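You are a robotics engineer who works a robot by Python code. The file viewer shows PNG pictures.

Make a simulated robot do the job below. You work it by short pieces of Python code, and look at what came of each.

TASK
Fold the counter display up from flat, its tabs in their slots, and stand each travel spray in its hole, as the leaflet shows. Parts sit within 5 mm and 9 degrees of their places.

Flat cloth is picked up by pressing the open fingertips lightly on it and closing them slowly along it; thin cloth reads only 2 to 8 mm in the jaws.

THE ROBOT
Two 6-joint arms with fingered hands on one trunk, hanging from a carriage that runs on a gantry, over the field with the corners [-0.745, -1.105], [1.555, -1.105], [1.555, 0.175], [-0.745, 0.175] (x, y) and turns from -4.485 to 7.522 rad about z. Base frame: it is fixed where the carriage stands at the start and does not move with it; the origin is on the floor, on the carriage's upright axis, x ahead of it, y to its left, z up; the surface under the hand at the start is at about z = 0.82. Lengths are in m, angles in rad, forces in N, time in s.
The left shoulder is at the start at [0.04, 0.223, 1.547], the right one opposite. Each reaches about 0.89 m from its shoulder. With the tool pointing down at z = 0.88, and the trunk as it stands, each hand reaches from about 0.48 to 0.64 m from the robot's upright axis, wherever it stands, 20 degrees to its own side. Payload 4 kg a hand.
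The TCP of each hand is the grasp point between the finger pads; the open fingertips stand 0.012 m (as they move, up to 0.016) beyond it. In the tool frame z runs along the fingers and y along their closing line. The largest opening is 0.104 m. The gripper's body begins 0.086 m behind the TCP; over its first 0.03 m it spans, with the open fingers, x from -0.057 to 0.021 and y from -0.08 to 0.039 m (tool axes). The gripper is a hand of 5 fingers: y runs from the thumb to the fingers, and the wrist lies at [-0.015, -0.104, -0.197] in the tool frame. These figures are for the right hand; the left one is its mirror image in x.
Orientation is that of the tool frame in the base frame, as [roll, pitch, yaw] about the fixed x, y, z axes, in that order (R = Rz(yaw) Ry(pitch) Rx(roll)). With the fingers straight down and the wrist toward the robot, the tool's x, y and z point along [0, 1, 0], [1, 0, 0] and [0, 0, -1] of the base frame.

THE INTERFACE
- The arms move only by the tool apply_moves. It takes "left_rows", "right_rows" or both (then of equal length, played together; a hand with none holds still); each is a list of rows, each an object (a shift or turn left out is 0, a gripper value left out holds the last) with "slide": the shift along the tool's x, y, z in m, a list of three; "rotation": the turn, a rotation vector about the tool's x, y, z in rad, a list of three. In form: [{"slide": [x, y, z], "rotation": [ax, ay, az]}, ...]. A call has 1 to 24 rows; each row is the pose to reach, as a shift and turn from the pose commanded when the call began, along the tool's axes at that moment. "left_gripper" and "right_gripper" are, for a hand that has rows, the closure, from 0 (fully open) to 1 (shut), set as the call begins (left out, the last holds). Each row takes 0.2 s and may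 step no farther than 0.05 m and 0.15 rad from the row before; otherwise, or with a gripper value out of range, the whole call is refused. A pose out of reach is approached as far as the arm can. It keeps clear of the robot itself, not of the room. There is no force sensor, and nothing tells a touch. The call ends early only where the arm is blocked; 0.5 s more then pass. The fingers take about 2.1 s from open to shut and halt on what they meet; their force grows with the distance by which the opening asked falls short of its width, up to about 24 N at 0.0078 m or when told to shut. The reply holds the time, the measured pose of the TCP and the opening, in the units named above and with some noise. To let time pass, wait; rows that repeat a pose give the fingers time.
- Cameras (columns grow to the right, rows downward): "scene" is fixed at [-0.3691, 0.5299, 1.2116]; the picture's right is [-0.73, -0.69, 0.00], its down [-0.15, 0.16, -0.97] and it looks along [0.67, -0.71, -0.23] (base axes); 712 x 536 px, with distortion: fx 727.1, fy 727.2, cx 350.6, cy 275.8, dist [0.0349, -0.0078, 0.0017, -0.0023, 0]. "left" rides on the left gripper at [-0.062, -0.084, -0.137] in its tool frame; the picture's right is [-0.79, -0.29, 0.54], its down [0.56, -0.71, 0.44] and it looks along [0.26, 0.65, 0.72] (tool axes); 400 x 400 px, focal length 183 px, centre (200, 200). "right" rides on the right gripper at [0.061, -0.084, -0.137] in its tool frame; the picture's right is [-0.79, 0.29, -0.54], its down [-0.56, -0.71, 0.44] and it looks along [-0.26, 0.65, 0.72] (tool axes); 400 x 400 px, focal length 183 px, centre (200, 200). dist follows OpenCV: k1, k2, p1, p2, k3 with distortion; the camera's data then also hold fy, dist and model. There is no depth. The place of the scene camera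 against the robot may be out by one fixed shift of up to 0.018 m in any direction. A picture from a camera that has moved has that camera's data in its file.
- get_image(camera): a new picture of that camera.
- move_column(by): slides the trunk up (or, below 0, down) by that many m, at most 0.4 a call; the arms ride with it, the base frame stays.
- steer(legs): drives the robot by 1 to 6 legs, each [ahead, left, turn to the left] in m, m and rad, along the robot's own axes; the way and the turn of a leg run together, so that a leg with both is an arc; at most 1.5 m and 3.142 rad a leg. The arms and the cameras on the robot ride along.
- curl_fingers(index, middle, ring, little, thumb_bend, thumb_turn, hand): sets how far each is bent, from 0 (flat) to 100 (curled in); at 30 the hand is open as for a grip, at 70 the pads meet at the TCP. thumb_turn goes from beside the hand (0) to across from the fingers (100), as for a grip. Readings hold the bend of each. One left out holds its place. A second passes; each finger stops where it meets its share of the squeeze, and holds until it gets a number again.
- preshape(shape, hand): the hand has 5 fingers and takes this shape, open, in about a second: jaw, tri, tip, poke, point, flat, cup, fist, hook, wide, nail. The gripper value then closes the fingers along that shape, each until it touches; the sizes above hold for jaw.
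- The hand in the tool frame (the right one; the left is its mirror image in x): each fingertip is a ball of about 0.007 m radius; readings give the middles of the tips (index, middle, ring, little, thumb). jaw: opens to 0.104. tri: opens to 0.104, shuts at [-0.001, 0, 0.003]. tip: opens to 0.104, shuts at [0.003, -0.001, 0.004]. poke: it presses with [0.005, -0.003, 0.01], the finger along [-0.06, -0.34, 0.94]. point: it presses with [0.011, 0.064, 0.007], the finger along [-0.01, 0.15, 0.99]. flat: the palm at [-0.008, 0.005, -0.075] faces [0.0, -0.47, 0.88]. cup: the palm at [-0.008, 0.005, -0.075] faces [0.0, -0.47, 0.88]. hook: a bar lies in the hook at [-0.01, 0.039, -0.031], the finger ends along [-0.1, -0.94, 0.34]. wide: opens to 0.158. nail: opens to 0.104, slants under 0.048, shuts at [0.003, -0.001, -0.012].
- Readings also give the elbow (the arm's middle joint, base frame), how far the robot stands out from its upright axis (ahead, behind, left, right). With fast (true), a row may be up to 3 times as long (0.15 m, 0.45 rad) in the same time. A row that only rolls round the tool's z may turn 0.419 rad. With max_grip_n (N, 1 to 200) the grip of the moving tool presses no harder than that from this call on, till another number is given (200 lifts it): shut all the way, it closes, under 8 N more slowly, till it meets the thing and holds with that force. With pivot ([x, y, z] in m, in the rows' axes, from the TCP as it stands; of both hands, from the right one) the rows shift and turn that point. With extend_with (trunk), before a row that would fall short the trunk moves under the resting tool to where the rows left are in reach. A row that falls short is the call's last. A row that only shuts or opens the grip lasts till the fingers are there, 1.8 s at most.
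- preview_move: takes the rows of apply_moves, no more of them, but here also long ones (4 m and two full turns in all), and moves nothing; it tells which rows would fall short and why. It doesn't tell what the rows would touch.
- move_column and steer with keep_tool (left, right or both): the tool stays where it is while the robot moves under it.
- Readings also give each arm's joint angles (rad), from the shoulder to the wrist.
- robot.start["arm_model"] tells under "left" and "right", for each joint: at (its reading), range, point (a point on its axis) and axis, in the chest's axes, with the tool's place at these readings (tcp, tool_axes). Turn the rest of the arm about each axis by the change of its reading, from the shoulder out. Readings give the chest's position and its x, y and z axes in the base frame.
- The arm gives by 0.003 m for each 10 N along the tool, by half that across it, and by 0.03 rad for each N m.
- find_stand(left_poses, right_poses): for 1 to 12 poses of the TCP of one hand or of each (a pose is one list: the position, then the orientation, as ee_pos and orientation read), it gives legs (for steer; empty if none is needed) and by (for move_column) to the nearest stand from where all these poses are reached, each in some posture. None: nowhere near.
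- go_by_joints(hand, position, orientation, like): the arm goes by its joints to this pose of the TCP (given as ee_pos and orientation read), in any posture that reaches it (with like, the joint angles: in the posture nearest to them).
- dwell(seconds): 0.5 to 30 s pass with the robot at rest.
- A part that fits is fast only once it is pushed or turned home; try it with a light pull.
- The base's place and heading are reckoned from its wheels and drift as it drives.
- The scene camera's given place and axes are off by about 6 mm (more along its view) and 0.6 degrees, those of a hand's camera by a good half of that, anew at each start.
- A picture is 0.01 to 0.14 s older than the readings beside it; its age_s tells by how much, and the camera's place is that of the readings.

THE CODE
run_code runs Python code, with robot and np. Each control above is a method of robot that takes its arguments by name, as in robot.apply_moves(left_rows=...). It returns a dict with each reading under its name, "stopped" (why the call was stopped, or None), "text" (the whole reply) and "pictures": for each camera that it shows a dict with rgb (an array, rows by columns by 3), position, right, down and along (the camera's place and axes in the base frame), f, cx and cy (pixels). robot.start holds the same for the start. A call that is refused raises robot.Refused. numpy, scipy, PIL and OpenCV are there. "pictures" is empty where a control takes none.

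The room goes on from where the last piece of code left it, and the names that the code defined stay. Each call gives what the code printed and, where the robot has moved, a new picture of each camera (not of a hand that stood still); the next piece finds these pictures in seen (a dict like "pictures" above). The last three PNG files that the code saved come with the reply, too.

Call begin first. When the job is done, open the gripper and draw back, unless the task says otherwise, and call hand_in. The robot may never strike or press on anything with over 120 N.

Request:
begin()

```text
The code runs in /workdir/runs/start0.
clock: 0.0
left_ee_pos: [0.5922, 0.424, 1.0534]
left_orientation: [3.141, 0.001, 1.572]
left_grip_width: 0.1037
left_shape: jaw
left_bend: [30.0, 30.0, 30.0, 30.0, 30.0, 98.0]
left_fingertips: [[-0.0109, 0.0574, 0.0028], [0.0098, 0.059, 0.0037], [0.0313, 0.0595, -0.0002], [0.0552, 0.0556, -0.0172], [0.0, -0.0585, 0.0018]]
left_joint angles: [0.372, 0.339, 0.0, 1.271, 0.386, -1.016, -0.117]
left_elbow: [0.1877, 0.3366, 1.257]
right_ee_pos: [0.3951, -0.4696, 1.1295]
right_orientation: [3.141, 0.001, 1.571]
right_grip_width: 0.1036
right_shape: jaw
right_bend: [30.0, 30.0, 30.0, 30.0, 30.0, 98.0]
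right_fingertips: [[0.0111, 0.0589, 0.0032], [-0.0093, 0.059, 0.0035], [-0.0314, 0.0586, 0.0003], [-0.0545, 0.0551, -0.0184], [0.0006, -0.0592, 0.0008]]
right_joint angles: [-0.613, 1.223, 0.0, 2.042, 0.504, -0.642, 0.791]
right_elbow: [-0.0005, -0.5489, 1.4353]
trunk travel left (down, up): [-0.72, 0.08]
robot x, y, heading: [-0.0001, 0.0013, -0.003]
stands out: [0.668, 0.094, 0.487, 0.623]
chest position: [-0.0007, 0.0002, 1.5469]
chest axes: [[1.0, 0.0, 0.0], [0.0, 1.0, 0.0], [0.0, 0.0, 1.0]]
at 0 s; pictures: scene, right, left
```

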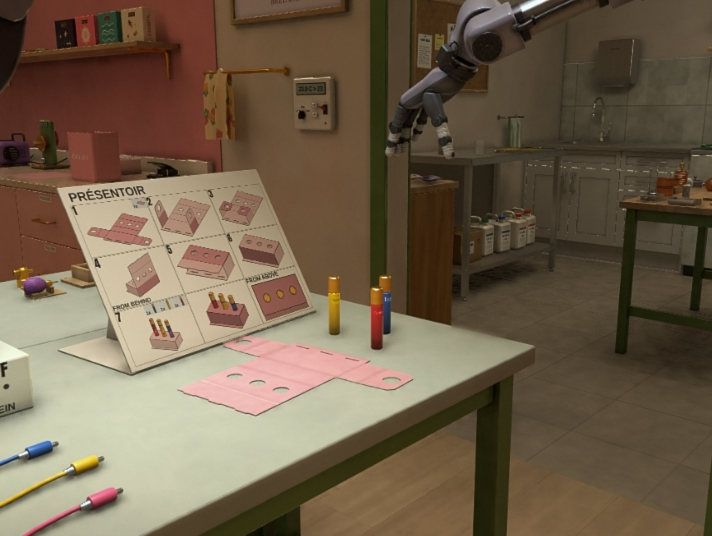

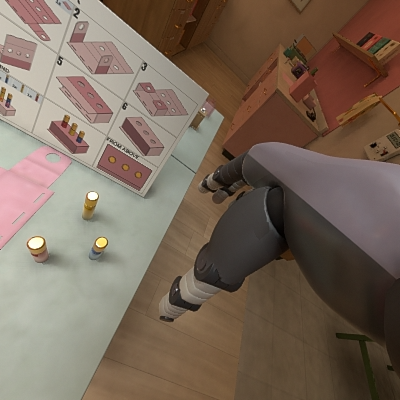

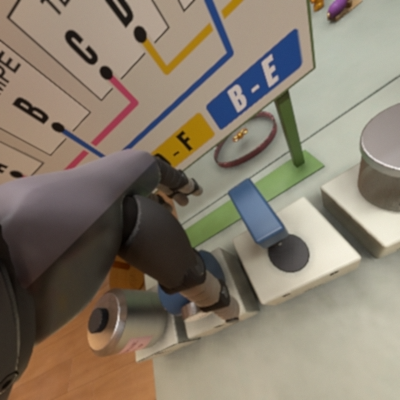

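```python
from PIL import Image
import cv2, os
print(os.getcwd())
print(robot.start.keys())
for k,v in robot.start['pictures'].items():
    print(k,{kk:(vv if kk!='rgb' else vv.shape) for kk,vv in v.items()})
print(robot.start['arm_model'])
def crop(p,box,s,name):
    im=Image.fromarray(p['rgb'] if isinstance(p,dict) else p).crop(box)
    im=im.resize((int(im.width*s),int(im.height*s)),Image.LANCZOS); im.save(name)
P=robot.start['pictures']
crop(P['scene'],(50,160,330,380),4,'a.png')
crop(P['scene'],(160,260,430,430),4,'b.png')
crop(P['right'],(0,0,220,280),4,'c.png')
```

```text
/workdir/runs/start0
dict_keys(['stopped', 'text', 'clock', 'left_ee_pos', 'left_orientation', 'left_grip_width', 'left_shape', 'left_bend', 'left_fingertips', 'left_joint angles', 'left_elbow', 'right_ee_pos', 'right_orientation', 'right_grip_width', 'right_shape', 'right_bend', 'right_fingertips', 'right_joint angles', 'right_elbow', 'trunk travel left (down, up)', 'robot x, y, heading', 'stands out', 'chest position', 'chest axes', 'pictures', 'arm_model'])
scene {'position': array([-0.3691,  0.5299,  1.2116]), 'right': array([-0.7284, -0.6852,  0.    ]), 'down': array([-0.1544,  0.1642, -0.9743]), 'along': array([ 0.6675, -0.7096, -0.2254]), 'f': 727.1, 'cx': 350.6, 'cy': 275.8, 'fy': 727.2, 'dist': array([ 0.0349, -0.0078,  0.0017, -0.0023,  0.    ]), 'model': 'radial', 'age_s': 0.09, 'rgb': (536, 712, 3)}
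right {'position': array([ 0.3122, -0.4079,  1.265 ]), 'right': array([ 0.2886, -0.7891,  0.5423]), 'down': array([-0.7052, -0.5583, -0.437 ]), 'along': array([ 0.6477, -0.2563, -0.7176]), 'f': 182.8, 'cx': 200.0, 'cy': 200.0, 'age_s': 0.047, 'rgb': (400, 400, 3)}
left {'position': array([0.5076, 0.3636, 1.1887]), 'right': array([-0.2892, -0.7881, -0.5434]), 'down': array([-0.706 ,  0.5589, -0.4349]), 'along': array([ 0.6464,  0.2579, -0.718 ]), 'f': 182.8, 'cx': 200.0, 'cy': 200.0, 'age_s': 0.041, 'rgb': (400, 400, 3)}
{'left': {'at': [0.37176, 0.33912, 0.0, 1.27043, 0.38642, -1.01561, -0.11606], 'range': [[-1.15192, 2.96706], [-0.40143, 2.56563], [0.0, 0.0], [0.03491, 2.51327], [-2.86234, 2.86234], [-2.00713, 2.00713], [-3.00197, 3.00197]], 'point': [[0.04, 0.1524, 0.0], [0.04, 0.223, 0.0], [0.0754, 0.2573, -0.0907], [0.1861, 0.3375, -0.2913], [0.2856, 0.3568, -0.3114], [0.4881, 0.4397, -0.2975], [0.5212, 0.4397, -0.3414]], 'axis': [[0.0, -1.0, 0.0], [0.9317, 0.0, 0.3633], [0.0, 0.0, 0.0], [0.1209, -0.943, -0.31], [-0.9913, -0.0985, -0.087], [0.0925, -0.9933, 0.0697], [-0.6018, 0.0, 0.7986]], 'slides': [False, False, False, False, False, False, False], 'tcp': [0.5925, 0.4247, -0.4947], 'tool_axes': [[0.0, 1.0, 0.0], [1.0, 0.0, 0.0], [0.0, 0.0, -1.0]]}, 'right': {'at': [-0.61279, 1.22382, 0.0, 2.04221, 0.50457, -0.64228, 0.79133], 'range': [[-1.15192, 2.96706], [-0.40143, 2.56563], [0.0, 0.0], [0.03491, 2.51327], [-2.86234, 2.86234], [-2.00713, 2.00713], [-3.00197, 3.00197]], 'point': [[0.04, -0.1523, 0.0], [0.04, -0.223, 0.0], [0.0198, -0.3201, -0.0287], [-0.0025, -0.5466, -0.1131], [0.0843, -0.5298, -0.1667], [0.2916, -0.484, -0.221], [0.3247, -0.484, -0.265]], 'axis': [[0.0, -1.0, 0.0], [-0.8181, 0.0, 0.5751], [0.0, 0.0, 0.0], [0.5408, -0.3401, 0.7693], [0.8177, 0.427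, -0.386], [0.5688, -0.7027, 0.4274], [0.6015, 0.001, -0.7988]], 'slides': [False, False, False, False, False, False, False], 'tcp': [0.3959, -0.4688, -0.4183], 'tool_axes': [[-0.0008, 1.0, 0.0007], [1.0, 0.0008, -0.0003], [-0.0003, 0.0007, -1.0]]}}
at 0 s; pictures: a.png, b.png, c.png
```

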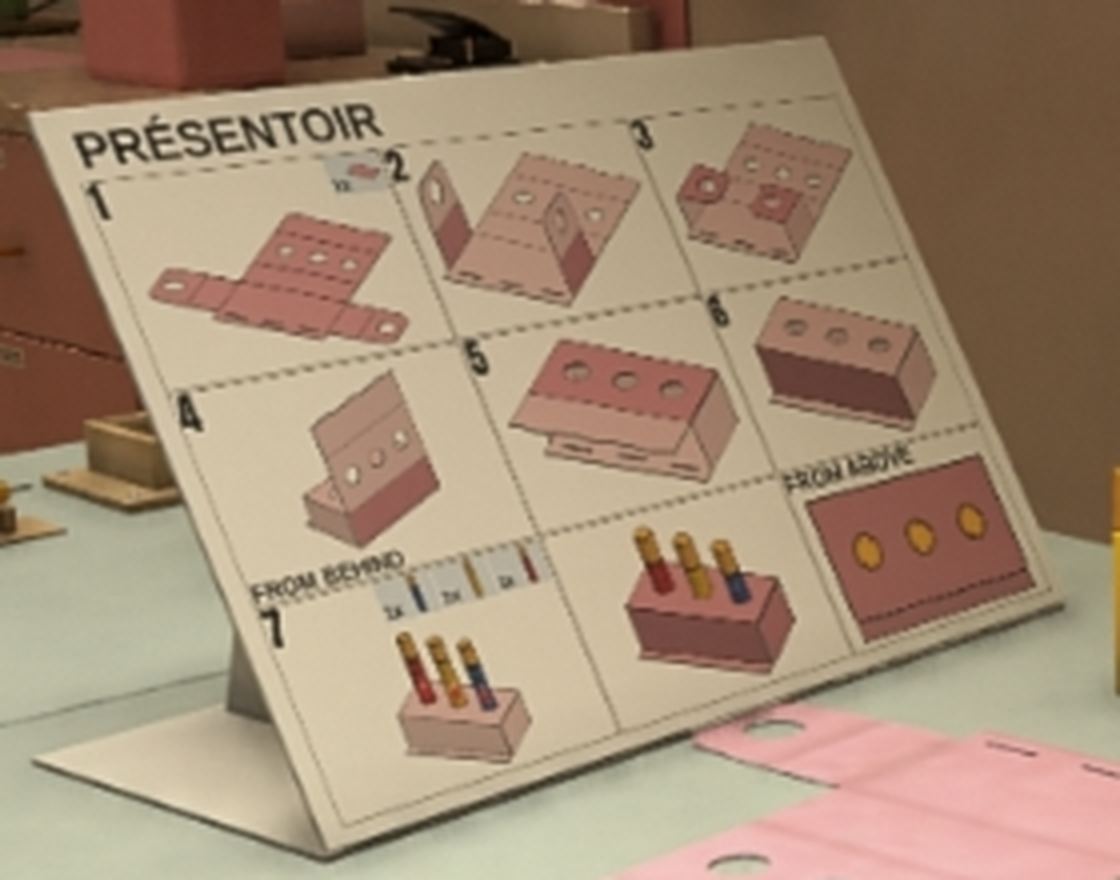

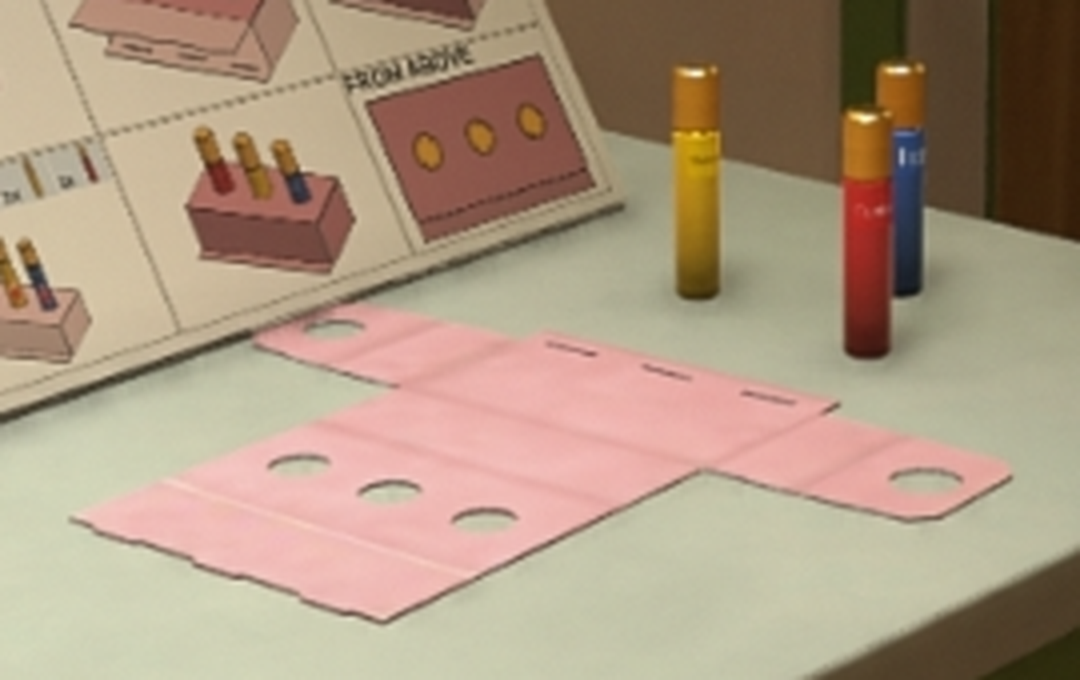

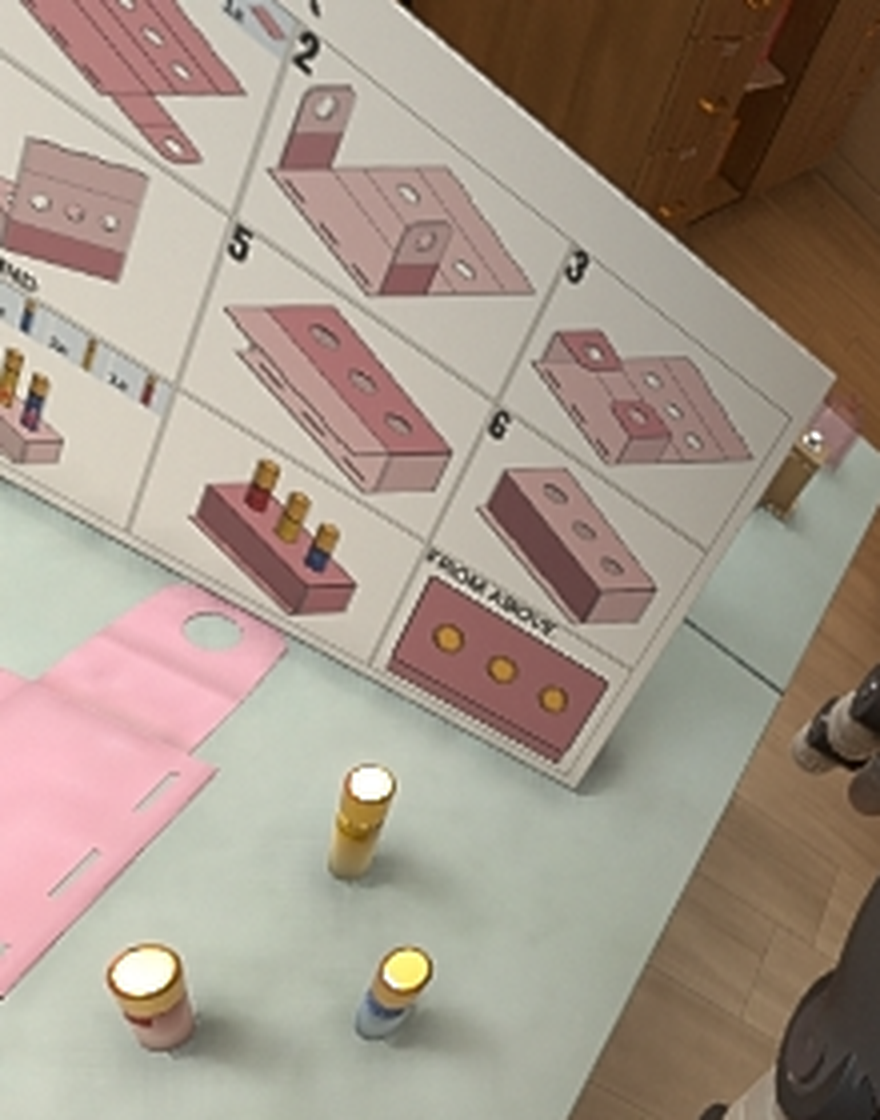

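```python
from scipy.spatial.transform import Rotation as Rot
import time
np.set_printoptions(precision=4,suppress=True,linewidth=160)
def ray(p,u,v):
    if 'dist' in p:
        K=np.array([[p['f'],0,p['cx']],[0,p['fy'],p['cy']],[0,0,1]])
        x,y=cv2.undistortPoints(np.array([[[u,v]]],float),K,np.array(p['dist']))[0,0]
    else:
        x,y=(u-p['cx'])/p['f'],(v-p['cy'])/p['f']
    d=x*np.array(p['right'])+y*np.array(p['down'])+np.array(p['along'])
    return np.array(p['position']),d/np.linalg.norm(d)
def onz(p,u,v,z=0.82):
    o,d=ray(p,u,v); return o+d*(z-o[2])/d[2]
def proj(p,X):
    X=np.atleast_2d(np.array(X,float))-np.array(p['position'])
    c=np.stack([X@p['right'],X@p['down'],X@p['along']],1)
    if 'dist' in p:
        K=np.array([[p['f'],0,p['cx']],[0,p['fy'],p['cy']],[0,0,1]])
        return cv2.projectPoints(c,np.zeros(3),np.zeros(3),K,np.array(p['dist']))[0][:,0]
    return np.stack([p['cx']+p['f']*c[:,0]/c[:,2],p['cy']+p['f']*c[:,1]/c[:,2]],1)
def tri(*obs):
    A=np.zeros((3,3));b=np.zeros(3)
    rs=[ray(*o) for o in obs]
    for o,d in rs:
        M=np.eye(3)-np.outer(d,d);A+=M;b+=M@o
    X=np.linalg.solve(A,b)
    return X,[float(np.linalg.norm(np.cross(X-o,d))) for o,d in rs]
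def topview(p,x0,x1,y0,y1,z=0.82,res=0.0005,name=None,grid=0.05):
    # up = +x, left = +y
    xs=np.arange(x1,x0,-res);ys=np.arange(y1,y0,-res)
    X,Y=np.meshgrid(xs,ys,indexing='ij')
    pts=np.stack([X.ravel(),Y.ravel(),np.full(X.size,z)],1)
    D=pts-p['position']
    c=np.stack([D@p['right'],D@p['down'],D@p['along']],1)
    x=c[:,0]/c[:,2];y=c[:,1]/c[:,2]
    if 'dist' in p:
        k1,k2,p1,p2,k3=p['dist'];r2=x*x+y*y;f=1+k1*r2+k2*r2*r2
        x,y=x*f+2*p1*x*y+p2*(r2+2*x*x),y*f+p1*(r2+2*y*y)+2*p2*x*y
    u=(p['cx']+p['f']*x);v=(p['cy']+p['f']*y);u[c[:,2]<0]=-10
    im=cv2.remap(p['rgb'],u.reshape(X.shape).astype(np.float32),v.reshape(X.shape).astype(np.float32),cv2.INTER_CUBIC)
    if grid:
        for gx in np.arange(np.ceil(x0/grid)*grid,x1,grid):
            r=int(round((x1-gx)/res));cv2.line(im,(0,r),(12,r),(0,0,255),1);cv2.putText(im,'%.2f'%gx,(14,r+4),0,0.4,(0,0,255),1)
            for gy in np.arange(np.ceil(y0/grid)*grid,y1,grid):
                cv2.drawMarker(im,(int(round((y1-gy)/res)),r),(0,0,255),cv2.MARKER_CROSS,7,1)
        for gy in np.arange(np.ceil(y0/grid)*grid,y1,grid):
            c_=int(round((y1-gy)/res));cv2.putText(im,'%.2f'%gy,(c_-15,12),0,0.4,(0,0,255),1)
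    if name: Image.fromarray(im).save(name)
    return im
S=P['scene'];Rr=P['right']
topview(S,0.1,0.75,-0.55,0.2,res=0.0007,name='a.png')
topview(Rr,0.1,0.75,-0.55,0.2,res=0.0007,name='b.png')
for n,(a,b) in {'yel':((334.3,276.5),(92.5,196)),'red':((377,288),(36.5,242.5)),'blue':((385.3,276),(101,242))}.items():
    print(n,tri((S,*a),(Rr,*b)))
print(tri((S,243.3,342),(Rr,53,157.5)))
```

```text
yel (array([ 0.477 , -0.3336,  0.929 ]), [0.0036190650013502965, 0.003619065001350486])
red (array([ 0.3725, -0.3239,  0.9293]), [0.0026771654146453758, 0.0026771654146456724])
blue (array([ 0.4138, -0.3932,  0.9307]), [0.003071703723110798, 0.0030717037231107564])
(array([ 0.5556, -0.1946,  0.8278]), [0.0026871423157619925, 0.0026871423157620914])
at 0 s; pictures: a.png, b.png
```

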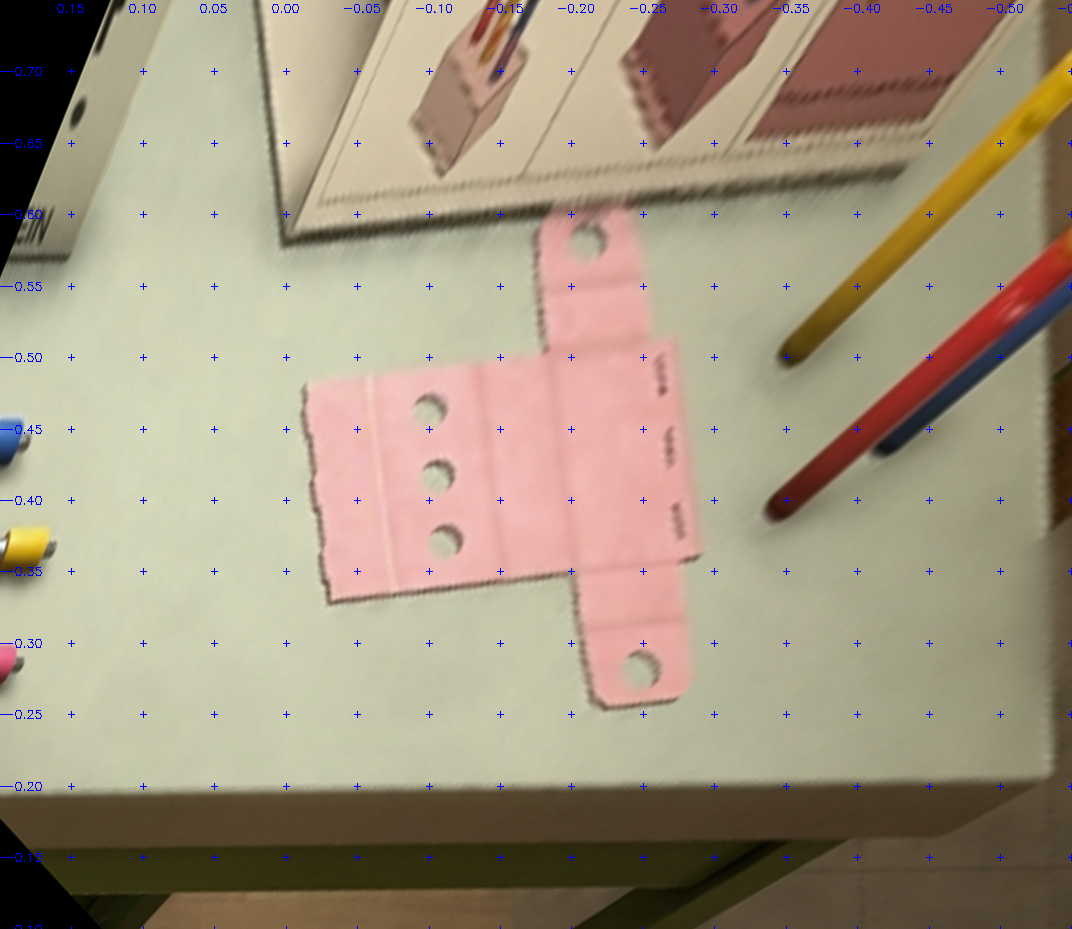

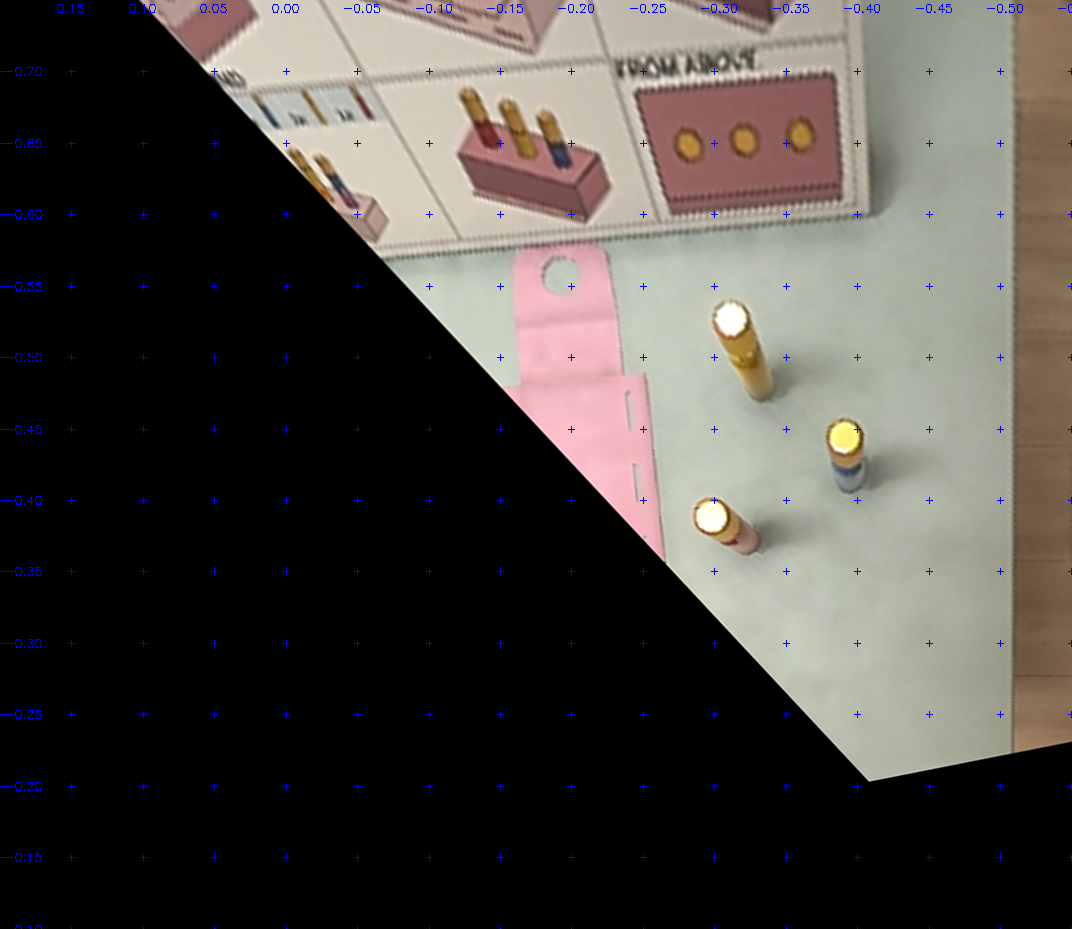

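```python
import pickle
AM=robot.start['arm_model']
last=dict(robot.start)
def RM(o): return Rot.from_euler('xyz',o).as_matrix()
def EU(R): return Rot.from_matrix(R).as_euler('xyz')
def meas(h,r=None):
    r=r or last
    return np.array(r[h+'_ee_pos'],float),RM(r[h+'_orientation'])
cmd={h:meas(h) for h in('left','right')}
def upd(r):
    for k,v in r.items():
        if k!='pictures': last[k]=v
    if r.get('stopped'): print('STOPPED:',r['stopped'])
    return r
def sync(*hs):
    for h in hs or ('left','right'): cmd[h]=meas(h)
def interp(p0,R0,p1,R1,n):
    rv=Rot.from_matrix(R0.T@R1).as_rotvec()
    return [(p0+(p1-p0)*t,R0@Rot.from_rotvec(rv*t).as_matrix()) for t in np.arange(1,n+1)/n]
def nsteps(p0,R0,p1,R1,st,ar):
    return max(1,int(np.ceil(np.linalg.norm(p1-p0)/st-1e-9)),int(np.ceil(Rot.from_matrix(R0.T@R1).magnitude()/ar-1e-9)))
def rows_of(h,poses):
    p0,R0=cmd[h]
    return [{'slide':[float(x) for x in R0.T@(p-p0)],'rotation':[float(x) for x in Rot.from_matrix(R0.T@R).as_rotvec()]} for p,R in poses]
def play(left=None,right=None,**kw):
    d={h:list(v) for h,v in(('left',left),('right',right)) if v is not None}
    n=max(len(v) for v in d.values())
    for v in d.values(): v+= [v[-1]]*(n-len(v))
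    for i in range(0,n,20):
        a={h+'_rows':rows_of(h,v[i:i+20]) for h,v in d.items()}
        r=upd(robot.apply_moves(**a,**kw))
        bad=False
        for h,v in d.items():
            cmd[h]=v[i:i+20][-1]
            p,R=meas(h)
            e=np.linalg.norm(p-cmd[h][0]);ea=Rot.from_matrix(R.T@cmd[h][1]).magnitude()
            if e>0.004 or ea>0.04: print(h,'off by',p-cmd[h][0],round(ea,3))
        if r.get('stopped'):
            print(r['text']);sync(*d.keys());return r
    return r
def path(h,wps,st=0.03,ar=0.1):
    p0,R0=cmd[h];out=[]
    for p,R in wps:
        p=p0 if p is None else np.array(p,float);R=R0 if R is None else R
        out+=interp(p0,R0,p,R,nsteps(p0,R0,p,R,st,ar));p0,R0=p,R
    return out
def go(h,p=None,R=None,st=0.03,ar=0.1,g=None,**kw):
    if g is not None: kw[h+'_gripper']=g
    return play(**{h:path(h,[(p,R)],st,ar)},**kw)
def prev(h,wps):
    r=robot.preview_move(**{h+'_rows':rows_of(h,[(np.array(p,float),R) for p,R in wps])});print(r['text'])
def Rz(a): return Rot.from_euler('z',a,degrees=True).as_matrix()
def Ry(a): return Rot.from_euler('y',a,degrees=True).as_matrix()
def Rx(a): return Rot.from_euler('x',a,degrees=True).as_matrix()
DOWN=np.array([[0,1,0],[1,0,0],[0,0,-1.]])
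def snap(c):
    r=robot.get_image(camera=c);upd(r);return r['pictures'][c]
def fk(h,q,pts=False):
    m=AM[h];R=np.eye(3);t=np.zeros(3);ax=[];po=[]
    for i in range(7):
        a=np.array(m['axis'][i],float);p=np.array(m['point'][i])
        if i==2: continue
        a/=np.linalg.norm(a)
        ax.append(R@a);po.append(R@p+t)
        Ri=Rot.from_rotvec(a*(q[i]-m['at'][i])).as_matrix()
        t=R@(p-Ri@p)+t;R=R@Ri
    P_=R@np.array(m['tcp'])+t;Rt=R@np.array(m['tool_axes']).T
    return (P_,Rt,np.array(ax),np.array(po)) if pts else (P_,Rt)
IDX=[0,1,3,4,5,6]
def ik(h,p,R,q0,it=60):
    q=np.array(q0,float);rg=np.array(AM[h]['range'])
    for k in range(it):
        P_,Rt,ax,po=fk(h,q,True)
        e=np.r_[p-P_,0.3*Rot.from_matrix(R@Rt.T).as_rotvec()]
        if np.linalg.norm(e)<2e-4: break
        J=np.r_[np.cross(ax,P_-po).T,0.3*ax.T]
        dq=J.T@np.linalg.solve(J@J.T+1e-4*np.eye(6),e)
        dq*=min(1,0.4/np.abs(dq).max())
        q[IDX]+=dq;q=np.clip(q,rg[:,0],rg[:,1])
    return q,np.linalg.norm(e)
def chest():
    return np.array(last['chest position']),np.array(last['chest axes']).T
def ikw(h,p,R,q0=None,ch=None):
    c,C=ch or chest()
    return ik(h,C.T@(np.array(p)-c),C.T@R,last[h+'_joint angles'] if q0 is None else q0)
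print(ikw('right',[0.36,-0.12,1.05],DOWN))
prev('right',[([0.36,-0.3,1.1],DOWN),([0.36,-0.12,1.05],DOWN)])
```

```text
(array([-0.3472, -0.4014,  0.    ,  2.0566, -0.4283, -0.9951, -0.3631]), np.float64(0.13573555116990907))
right hand would fall short: row 2 (row 2: the arm would meet the robot's body; short by 0.119 m and 0.0 rad; no clear posture reaches the last pose from here; it does with the tool turned by [0.367, 0.367, 0.0] rad about the base axes; with extend_with the robot looks for a place from which the rows are in reach)
right fingertips at the last pose, as now bent (base frame): [[0.419, -0.108, 1.047], [0.42, -0.129, 1.046], [0.42, -0.15, 1.05], [0.416, -0.174, 1.068], [0.302, -0.119, 1.048]]
at 0 s; pictures: scene
```

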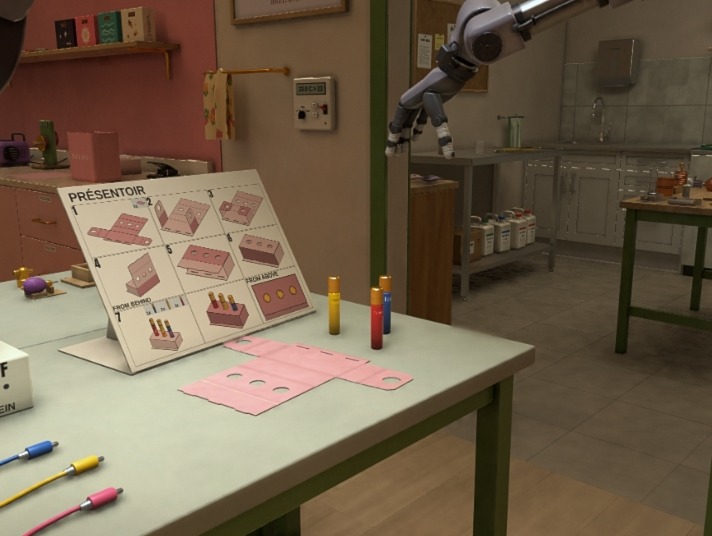

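```python
def ikbest(h,p,R,seeds=None):
    best=None
    rg=np.array(AM[h]['range'])
    for s in seeds or [AM['left']['at'],AM['right']['at']]:
        q,e=ik(h,np.array(p,float),R,s,40)
        if e<1e-3:
            m=np.min(np.minimum(q-rg[:,0],rg[:,1]-q)[IDX])
            return q,m
    return None,-1
t=time.time()
for dz in(-0.70,-0.6,-0.5):
  for yaw in(0,45,90):
    print('dz',dz,'yaw',yaw)
    for x in(0.6,0.5,0.4,0.3):
        print(x,' '.join('%5.2f'%ikbest('right',[x,y,dz],Rz(yaw)@DOWN,[AM['right']['at']])[1] for y in(0.2,0.1,0,-0.1,-0.2,-0.3,-0.4)))
print(time.time()-t)
```

```text
dz -0.7 yaw 0
0.6 -1.00 -1.00 -1.00 -1.00 -1.00 -1.00 -1.00
0.5 -1.00 -1.00  0.07  0.14  0.28  0.45  0.63
0.4 -1.00 -1.00 -1.00  0.08  0.25  0.46  0.67
0.3 -1.00 -1.00 -1.00  0.03  0.23  0.47  0.71
dz -0.7 yaw 45
0.6 -1.00 -1.00 -1.00 -1.00 -1.00 -1.00 -1.00
0.5 -1.00 -1.00  0.09  0.25  0.42  0.57 -1.00
0.4 -1.00 -1.00  0.02  0.21  0.42  0.64  0.81
0.3 -1.00 -1.00 -1.00  0.17  0.43  0.68  0.89
dz -0.7 yaw 90
0.6 -1.00 -1.00 -1.00 -1.00 -1.00 -1.00 -1.00
0.5 -1.00 -1.00 -1.00 -1.00 -1.00 -1.00 -1.00
0.4 -1.00 -1.00  0.11  0.28  0.46  0.63 -1.00
0.3 -1.00 -1.00  0.04  0.25  0.47  0.66  0.65
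dz -0.6 yaw 0
0.6 -1.00 -1.00 -1.00  0.11  0.27  0.46  0.63
0.5 -1.00 -1.00 -1.00  0.03  0.24  0.47  0.69
0.4 -1.00 -1.00 -1.00 -1.00  0.19  0.49  0.77
0.3 -1.00 -1.00 -1.00 -1.00  0.15  0.51  0.61
dz -0.6 yaw 45
0.6 -1.00 -1.00  0.09  0.24  0.42  0.54 -1.00
0.5 -1.00 -1.00 -1.00  0.19  0.42  0.64  0.82
0.4 -1.00 -1.00 -1.00  0.13  0.42  0.71  0.95
0.3 -1.00 -1.00 -1.00  0.07  0.43  0.63  0.71
dz -0.6 yaw 90
0.6 -1.00 -1.00 -1.00 -1.00 -1.00 -1.00 -1.00
0.5 -1.00 -1.00  0.10  0.27  0.46  0.52 -1.00
0.4 -1.00 -1.00  0.01  0.23  0.42  0.44  0.45
0.3 -1.00 -1.00 -1.00  0.18  0.43  0.52  0.58
dz -0.5 yaw 0
0.6 -1.00 -1.00 -1.00  0.04  0.24  0.47  0.68
0.5 -1.00 -1.00 -1.00 -1.00  0.19  0.49  0.79
0.4 -1.00 -1.00 -1.00 -1.00  0.11  0.48  0.56
0.3 -1.00 -1.00 -1.00 -1.00  0.01  0.28  0.40
dz -0.5 yaw 45
0.6 -1.00 -1.00  0.02  0.20  0.41  0.62  0.76
0.5 -1.00 -1.00 -1.00  0.13  0.42  0.68  0.75
0.4 -1.00 -1.00 -1.00  0.02  0.42  0.54  0.69
0.3 -1.00 -1.00 -1.00 -1.00  0.25  0.31  0.45
dz -0.5 yaw 90
0.6 -1.00 -1.00  0.13  0.29  0.45 -1.00 -1.00
0.5 -1.00 -1.00  0.03  0.24  0.25  0.26  0.27
0.4 -1.00 -1.00 -1.00  0.16  0.19  0.29  0.35
0.3 -1.00 -1.00 -1.00  0.09  0.23  0.47 -1.00
3.861891269683838
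at 0 s; pictures: none, as the robot has not moved
```

```python
views=[]
go('right',[0.40,-0.27,1.05],DOWN)
views.append(snap('right'))
go('right',[0.36,-0.24,1.0],DOWN)
views.append(snap('right'))
print(last['right_ee_pos'],last['chest position'],last['clock'])
topview(views[0],0.2,0.65,-0.45,0.05,z=0.825,name='a.png')
topview(views[1],0.2,0.65,-0.45,0.05,z=0.825,name='b.png')
```

```text
[0.3623, -0.24, 0.9991] [-0.0006, 0.0001, 1.5469] 3.2
at 3 s; pictures: scene, right, a.png, b.png
```

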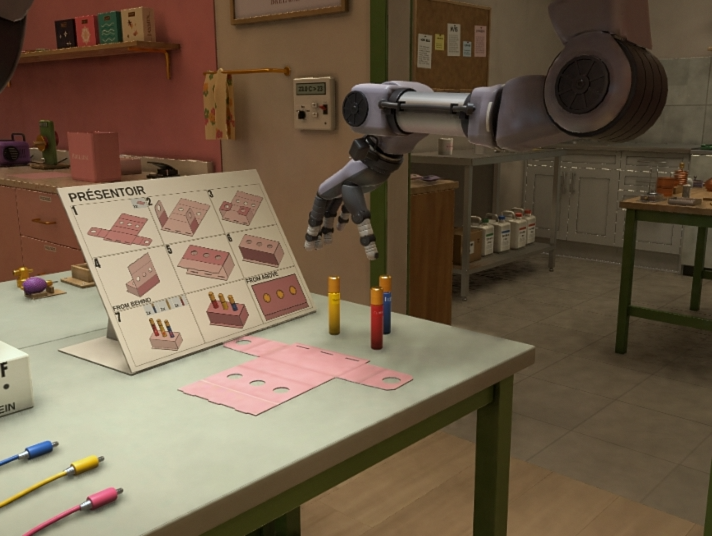

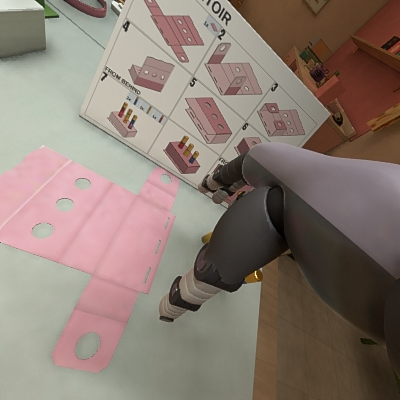

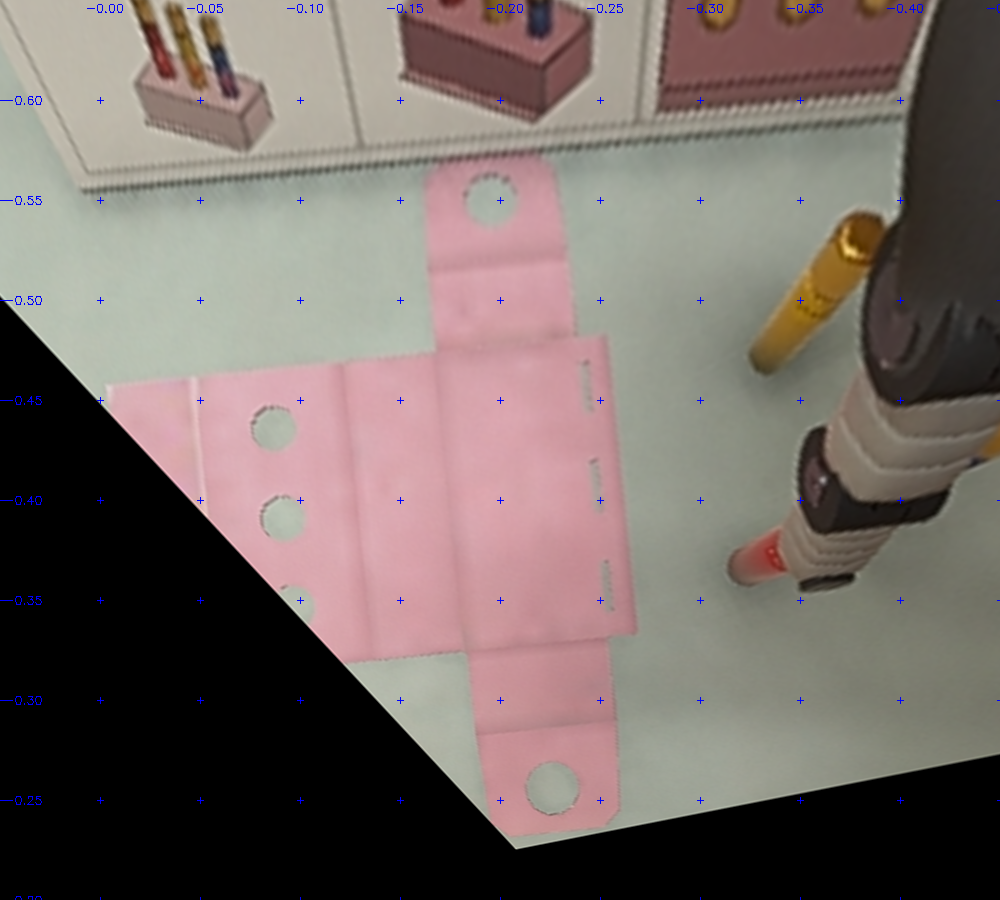

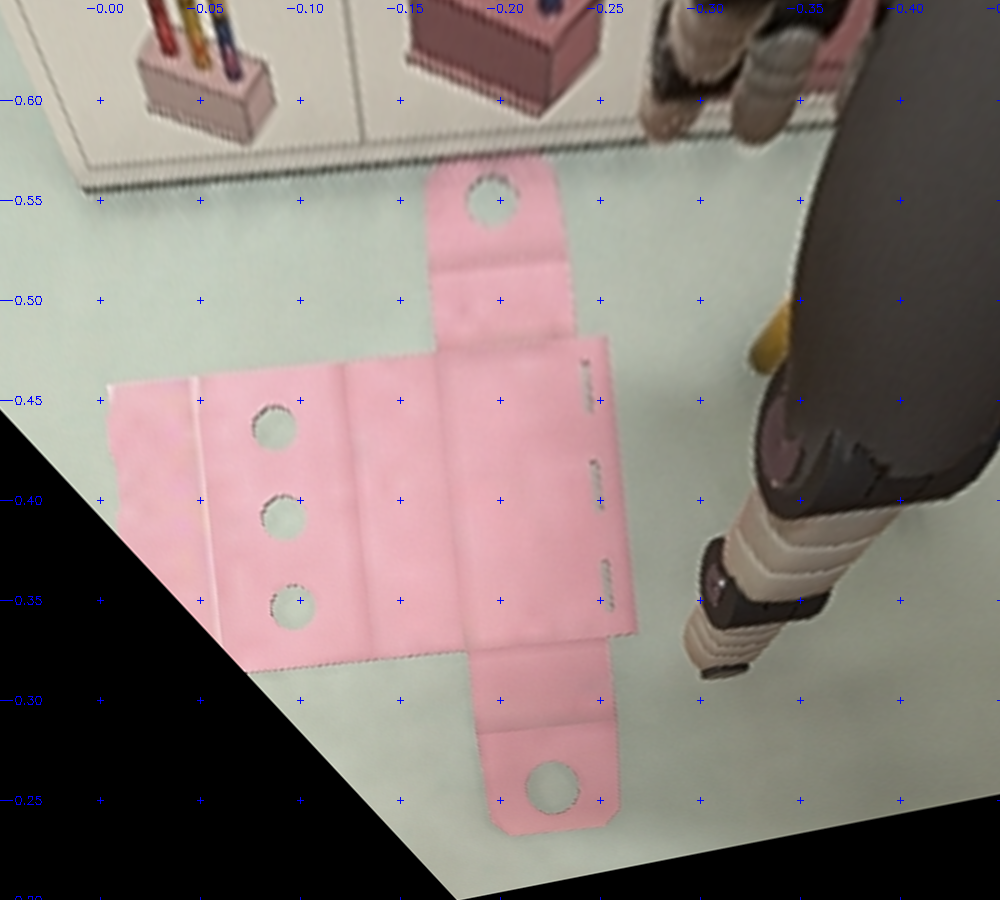

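```python
go('left',[0.46,0.33,1.13],DOWN)
go('right',[0.42,-0.24,1.10],DOWN)
r=upd(robot.steer(legs=[[-0.10,-0.13,0]]));print(r['text']);sync()
```

```text
clock: 7.6
left_ee_pos: [0.3629, 0.2005, 1.1286]
left_orientation: [-3.14, -0.001, 1.57]
left_grip_width: 0.1036
left_shape: jaw
left_bend: [30.0, 30.0, 30.0, 30.0, 30.0, 98.0]
left_fingertips: [[-0.0109, 0.0574, 0.0028], [0.0098, 0.059, 0.0037], [0.0313, 0.0595, -0.0002], [0.0552, 0.0556, -0.0172], [0.0, -0.0585, 0.0018]]
left_joint angles: [-0.028, 0.271, 0.0, 2.059, 0.215, -1.372, 0.129]
left_elbow: [-0.0387, 0.1851, 1.213]
right_ee_pos: [0.3181, -0.3704, 1.1008]
right_orientation: [3.141, 0.001, 1.571]
right_grip_width: 0.1034
right_shape: jaw
right_bend: [30.0, 30.0, 30.0, 30.0, 30.0, 98.0]
right_fingertips: [[0.0111, 0.0589, 0.0032], [-0.0093, 0.059, 0.0035], [-0.0314, 0.0586, 0.0003], [-0.0545, 0.0551, -0.0184], [0.0006, -0.0592, 0.0008]]
right_joint angles: [-0.133, -0.141, 0.0, 2.119, -0.103, -1.337, -0.077]
right_elbow: [-0.0759, -0.3038, 1.204]
trunk travel left (down, up): [-0.72, 0.08]
robot x, y, heading: [-0.1036, -0.1296, 0.003]
stands out: [0.538, 0.094, 0.393, 0.303]
chest position: [-0.0999, -0.1286, 1.546]
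chest axes: [[1.0, -0.0017, -0.0001], [0.0017, 1.0, -0.0001], [0.0001, 0.0001, 1.0]]
at 8 s; pictures: scene, right, left
```

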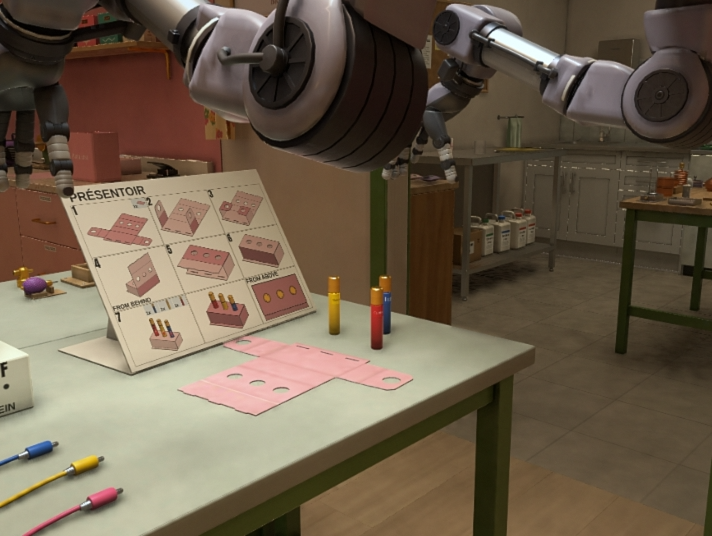

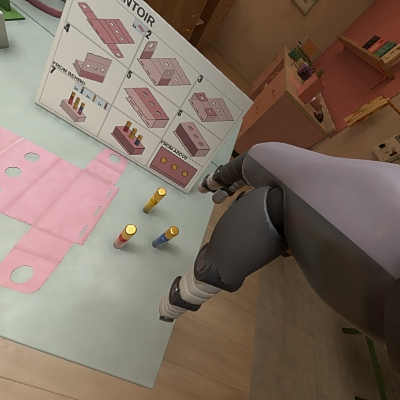

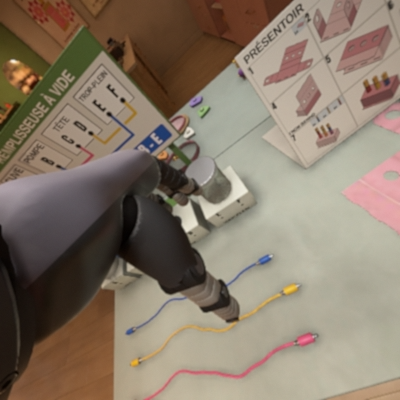

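```python
def margin(h,q):
    rg=np.array(AM[h]['range']);return np.min(np.minimum(q-rg[:,0],rg[:,1]-q)[IDX])
def chk(h,wps,verbose=True):
    q=np.array(last[h+'_joint angles']);ok=True;mm=9
    for p,R in path(h,wps,0.03,0.15):
        q,e=ikw(h,p,R,q);mm=min(mm,margin(h,q))
        if e>1e-3: ok=False;break
    if verbose: print(h,'ok' if ok else 'FAIL at %s'%p,'min margin %.2f'%mm,q.round(2))
    return ok
RP=[([0.34,-0.24,1.0],Rz(10)@DOWN),([0.36,-0.27,1.0],Rz(45)@Ry(15)@DOWN),([0.42,-0.25,0.99],Rz(80)@Ry(10)@DOWN),([0.40,-0.22,0.99],Rz(25)@Ry(25)@DOWN),([0.38,-0.28,1.05],Rz(30)@Ry(-15)@DOWN)]
LP=[([0.34,0.0,1.0],Rz(-10)@DOWN),([0.34,-0.03,0.97],Rz(-45)@Ry(15)@DOWN),([0.42,-0.05,0.97],Rz(-80)@Ry(10)@DOWN),([0.40,-0.03,0.96],Rz(-25)@Ry(25)@DOWN),([0.36,0.02,1.05],Rz(-30)@Ry(-15)@DOWN)]
for i in range(5): chk('right',RP[:i+1])
for i in range(5): chk('left',LP[:i+1])
```

```text
right FAIL at [ 0.3364 -0.2617  1.0168] min margin 0.00 [-0.13 -0.4   0.    1.79 -0.24 -1.02 -0.28]
right FAIL at [ 0.3364 -0.2617  1.0168] min margin 0.00 [-0.13 -0.4   0.    1.79 -0.24 -1.02 -0.28]
right FAIL at [ 0.3364 -0.2617  1.0168] min margin 0.00 [-0.13 -0.4   0.    1.79 -0.24 -1.02 -0.28]
right FAIL at [ 0.3364 -0.2617  1.0168] min margin 0.00 [-0.13 -0.4   0.    1.79 -0.24 -1.02 -0.28]
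right FAIL at [ 0.3364 -0.2617  1.0168] min margin 0.00 [-0.13 -0.4   0.    1.79 -0.24 -1.02 -0.28]
left ok min margin 0.01 [-0.12 -0.39  0.    1.73 -0.22 -0.98 -0.28]
left ok min margin 0.01 [ 0.11 -0.35  0.    1.48 -0.08 -1.31 -0.78]
left ok min margin 0.01 [ 0.46 -0.25  0.    1.03  0.24 -1.38 -1.33]
left ok min margin 0.01 [ 0.38 -0.32  0.    1.04 -0.24 -1.24 -0.29]
left ok min margin 0.01 [-0.14 -0.15  0.    1.93  0.37 -1.04 -0.67]
at 8 s; pictures: none, as the robot has not moved
```

```python
RP=[([0.36,-0.28,1.0],Rz(10)@DOWN),([0.36,-0.26,1.0],Rz(45)@Ry(15)@DOWN),([0.42,-0.25,0.99],Rz(80)@Ry(10)@DOWN),([0.42,-0.25,0.99],Rz(25)@Ry(25)@DOWN),([0.38,-0.30,1.05],Rz(30)@Ry(-15)@DOWN)]
LP=[([0.36,0.02,1.0],Rz(-10)@DOWN),([0.34,-0.02,0.97],Rz(-45)@Ry(15)@DOWN),([0.42,-0.05,0.97],Rz(-80)@Ry(10)@DOWN),([0.40,-0.02,0.96],Rz(-25)@Ry(25)@DOWN),([0.36,0.02,1.05],Rz(-30)@Ry(-15)@DOWN)]
cal={'left':[],'right':[]}
def snapm(h):
    p=snap(h);p['tool']=meas(h);p['cmd']=cmd[h];p['h']=h;return p
if chk('right',RP) and chk('left',LP):
    for p,R in RP:
        go('right',p,R);cal['right'].append(snapm('right'))
    go('right',[0.36,-0.42,1.1],DOWN)
    for p,R in LP:
        go('left',p,R);cal['left'].append(snapm('left'))
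    Image.fromarray(np.vstack([np.hstack([p['rgb'] for p in cal[h]]) for h in('right','left')])).save('a.png')
```

```text
right ok min margin 0.10 [-0.08 -0.07  0.    1.88  0.43 -1.03 -0.63]
left ok min margin 0.07 [-0.14 -0.15  0.    1.93  0.37 -1.04 -0.67]
right off by [-0.03   -0.0674  0.0774] 0.137
right off by [-0.028  -0.0699  0.0762] 0.128
right off by [-0.0246 -0.0787  0.0745] 0.134
right off by [-0.0263 -0.0769  0.0757] 0.136
right off by [-0.0334 -0.0721  0.078 ] 0.133
right off by [-0.0485 -0.0667  0.0756] 0.135
left off by [0.0005 0.0465 0.0348] 0.041
left off by [0.012  0.0684 0.0487] 0.407
left off by [0.0184 0.1018 0.0627] 0.402
left off by [0.009  0.0889 0.0558] 0.408
left off by [-0.0121  0.0756  0.046 ] 0.409
at 29 s; pictures: scene, right, left, a.png
```

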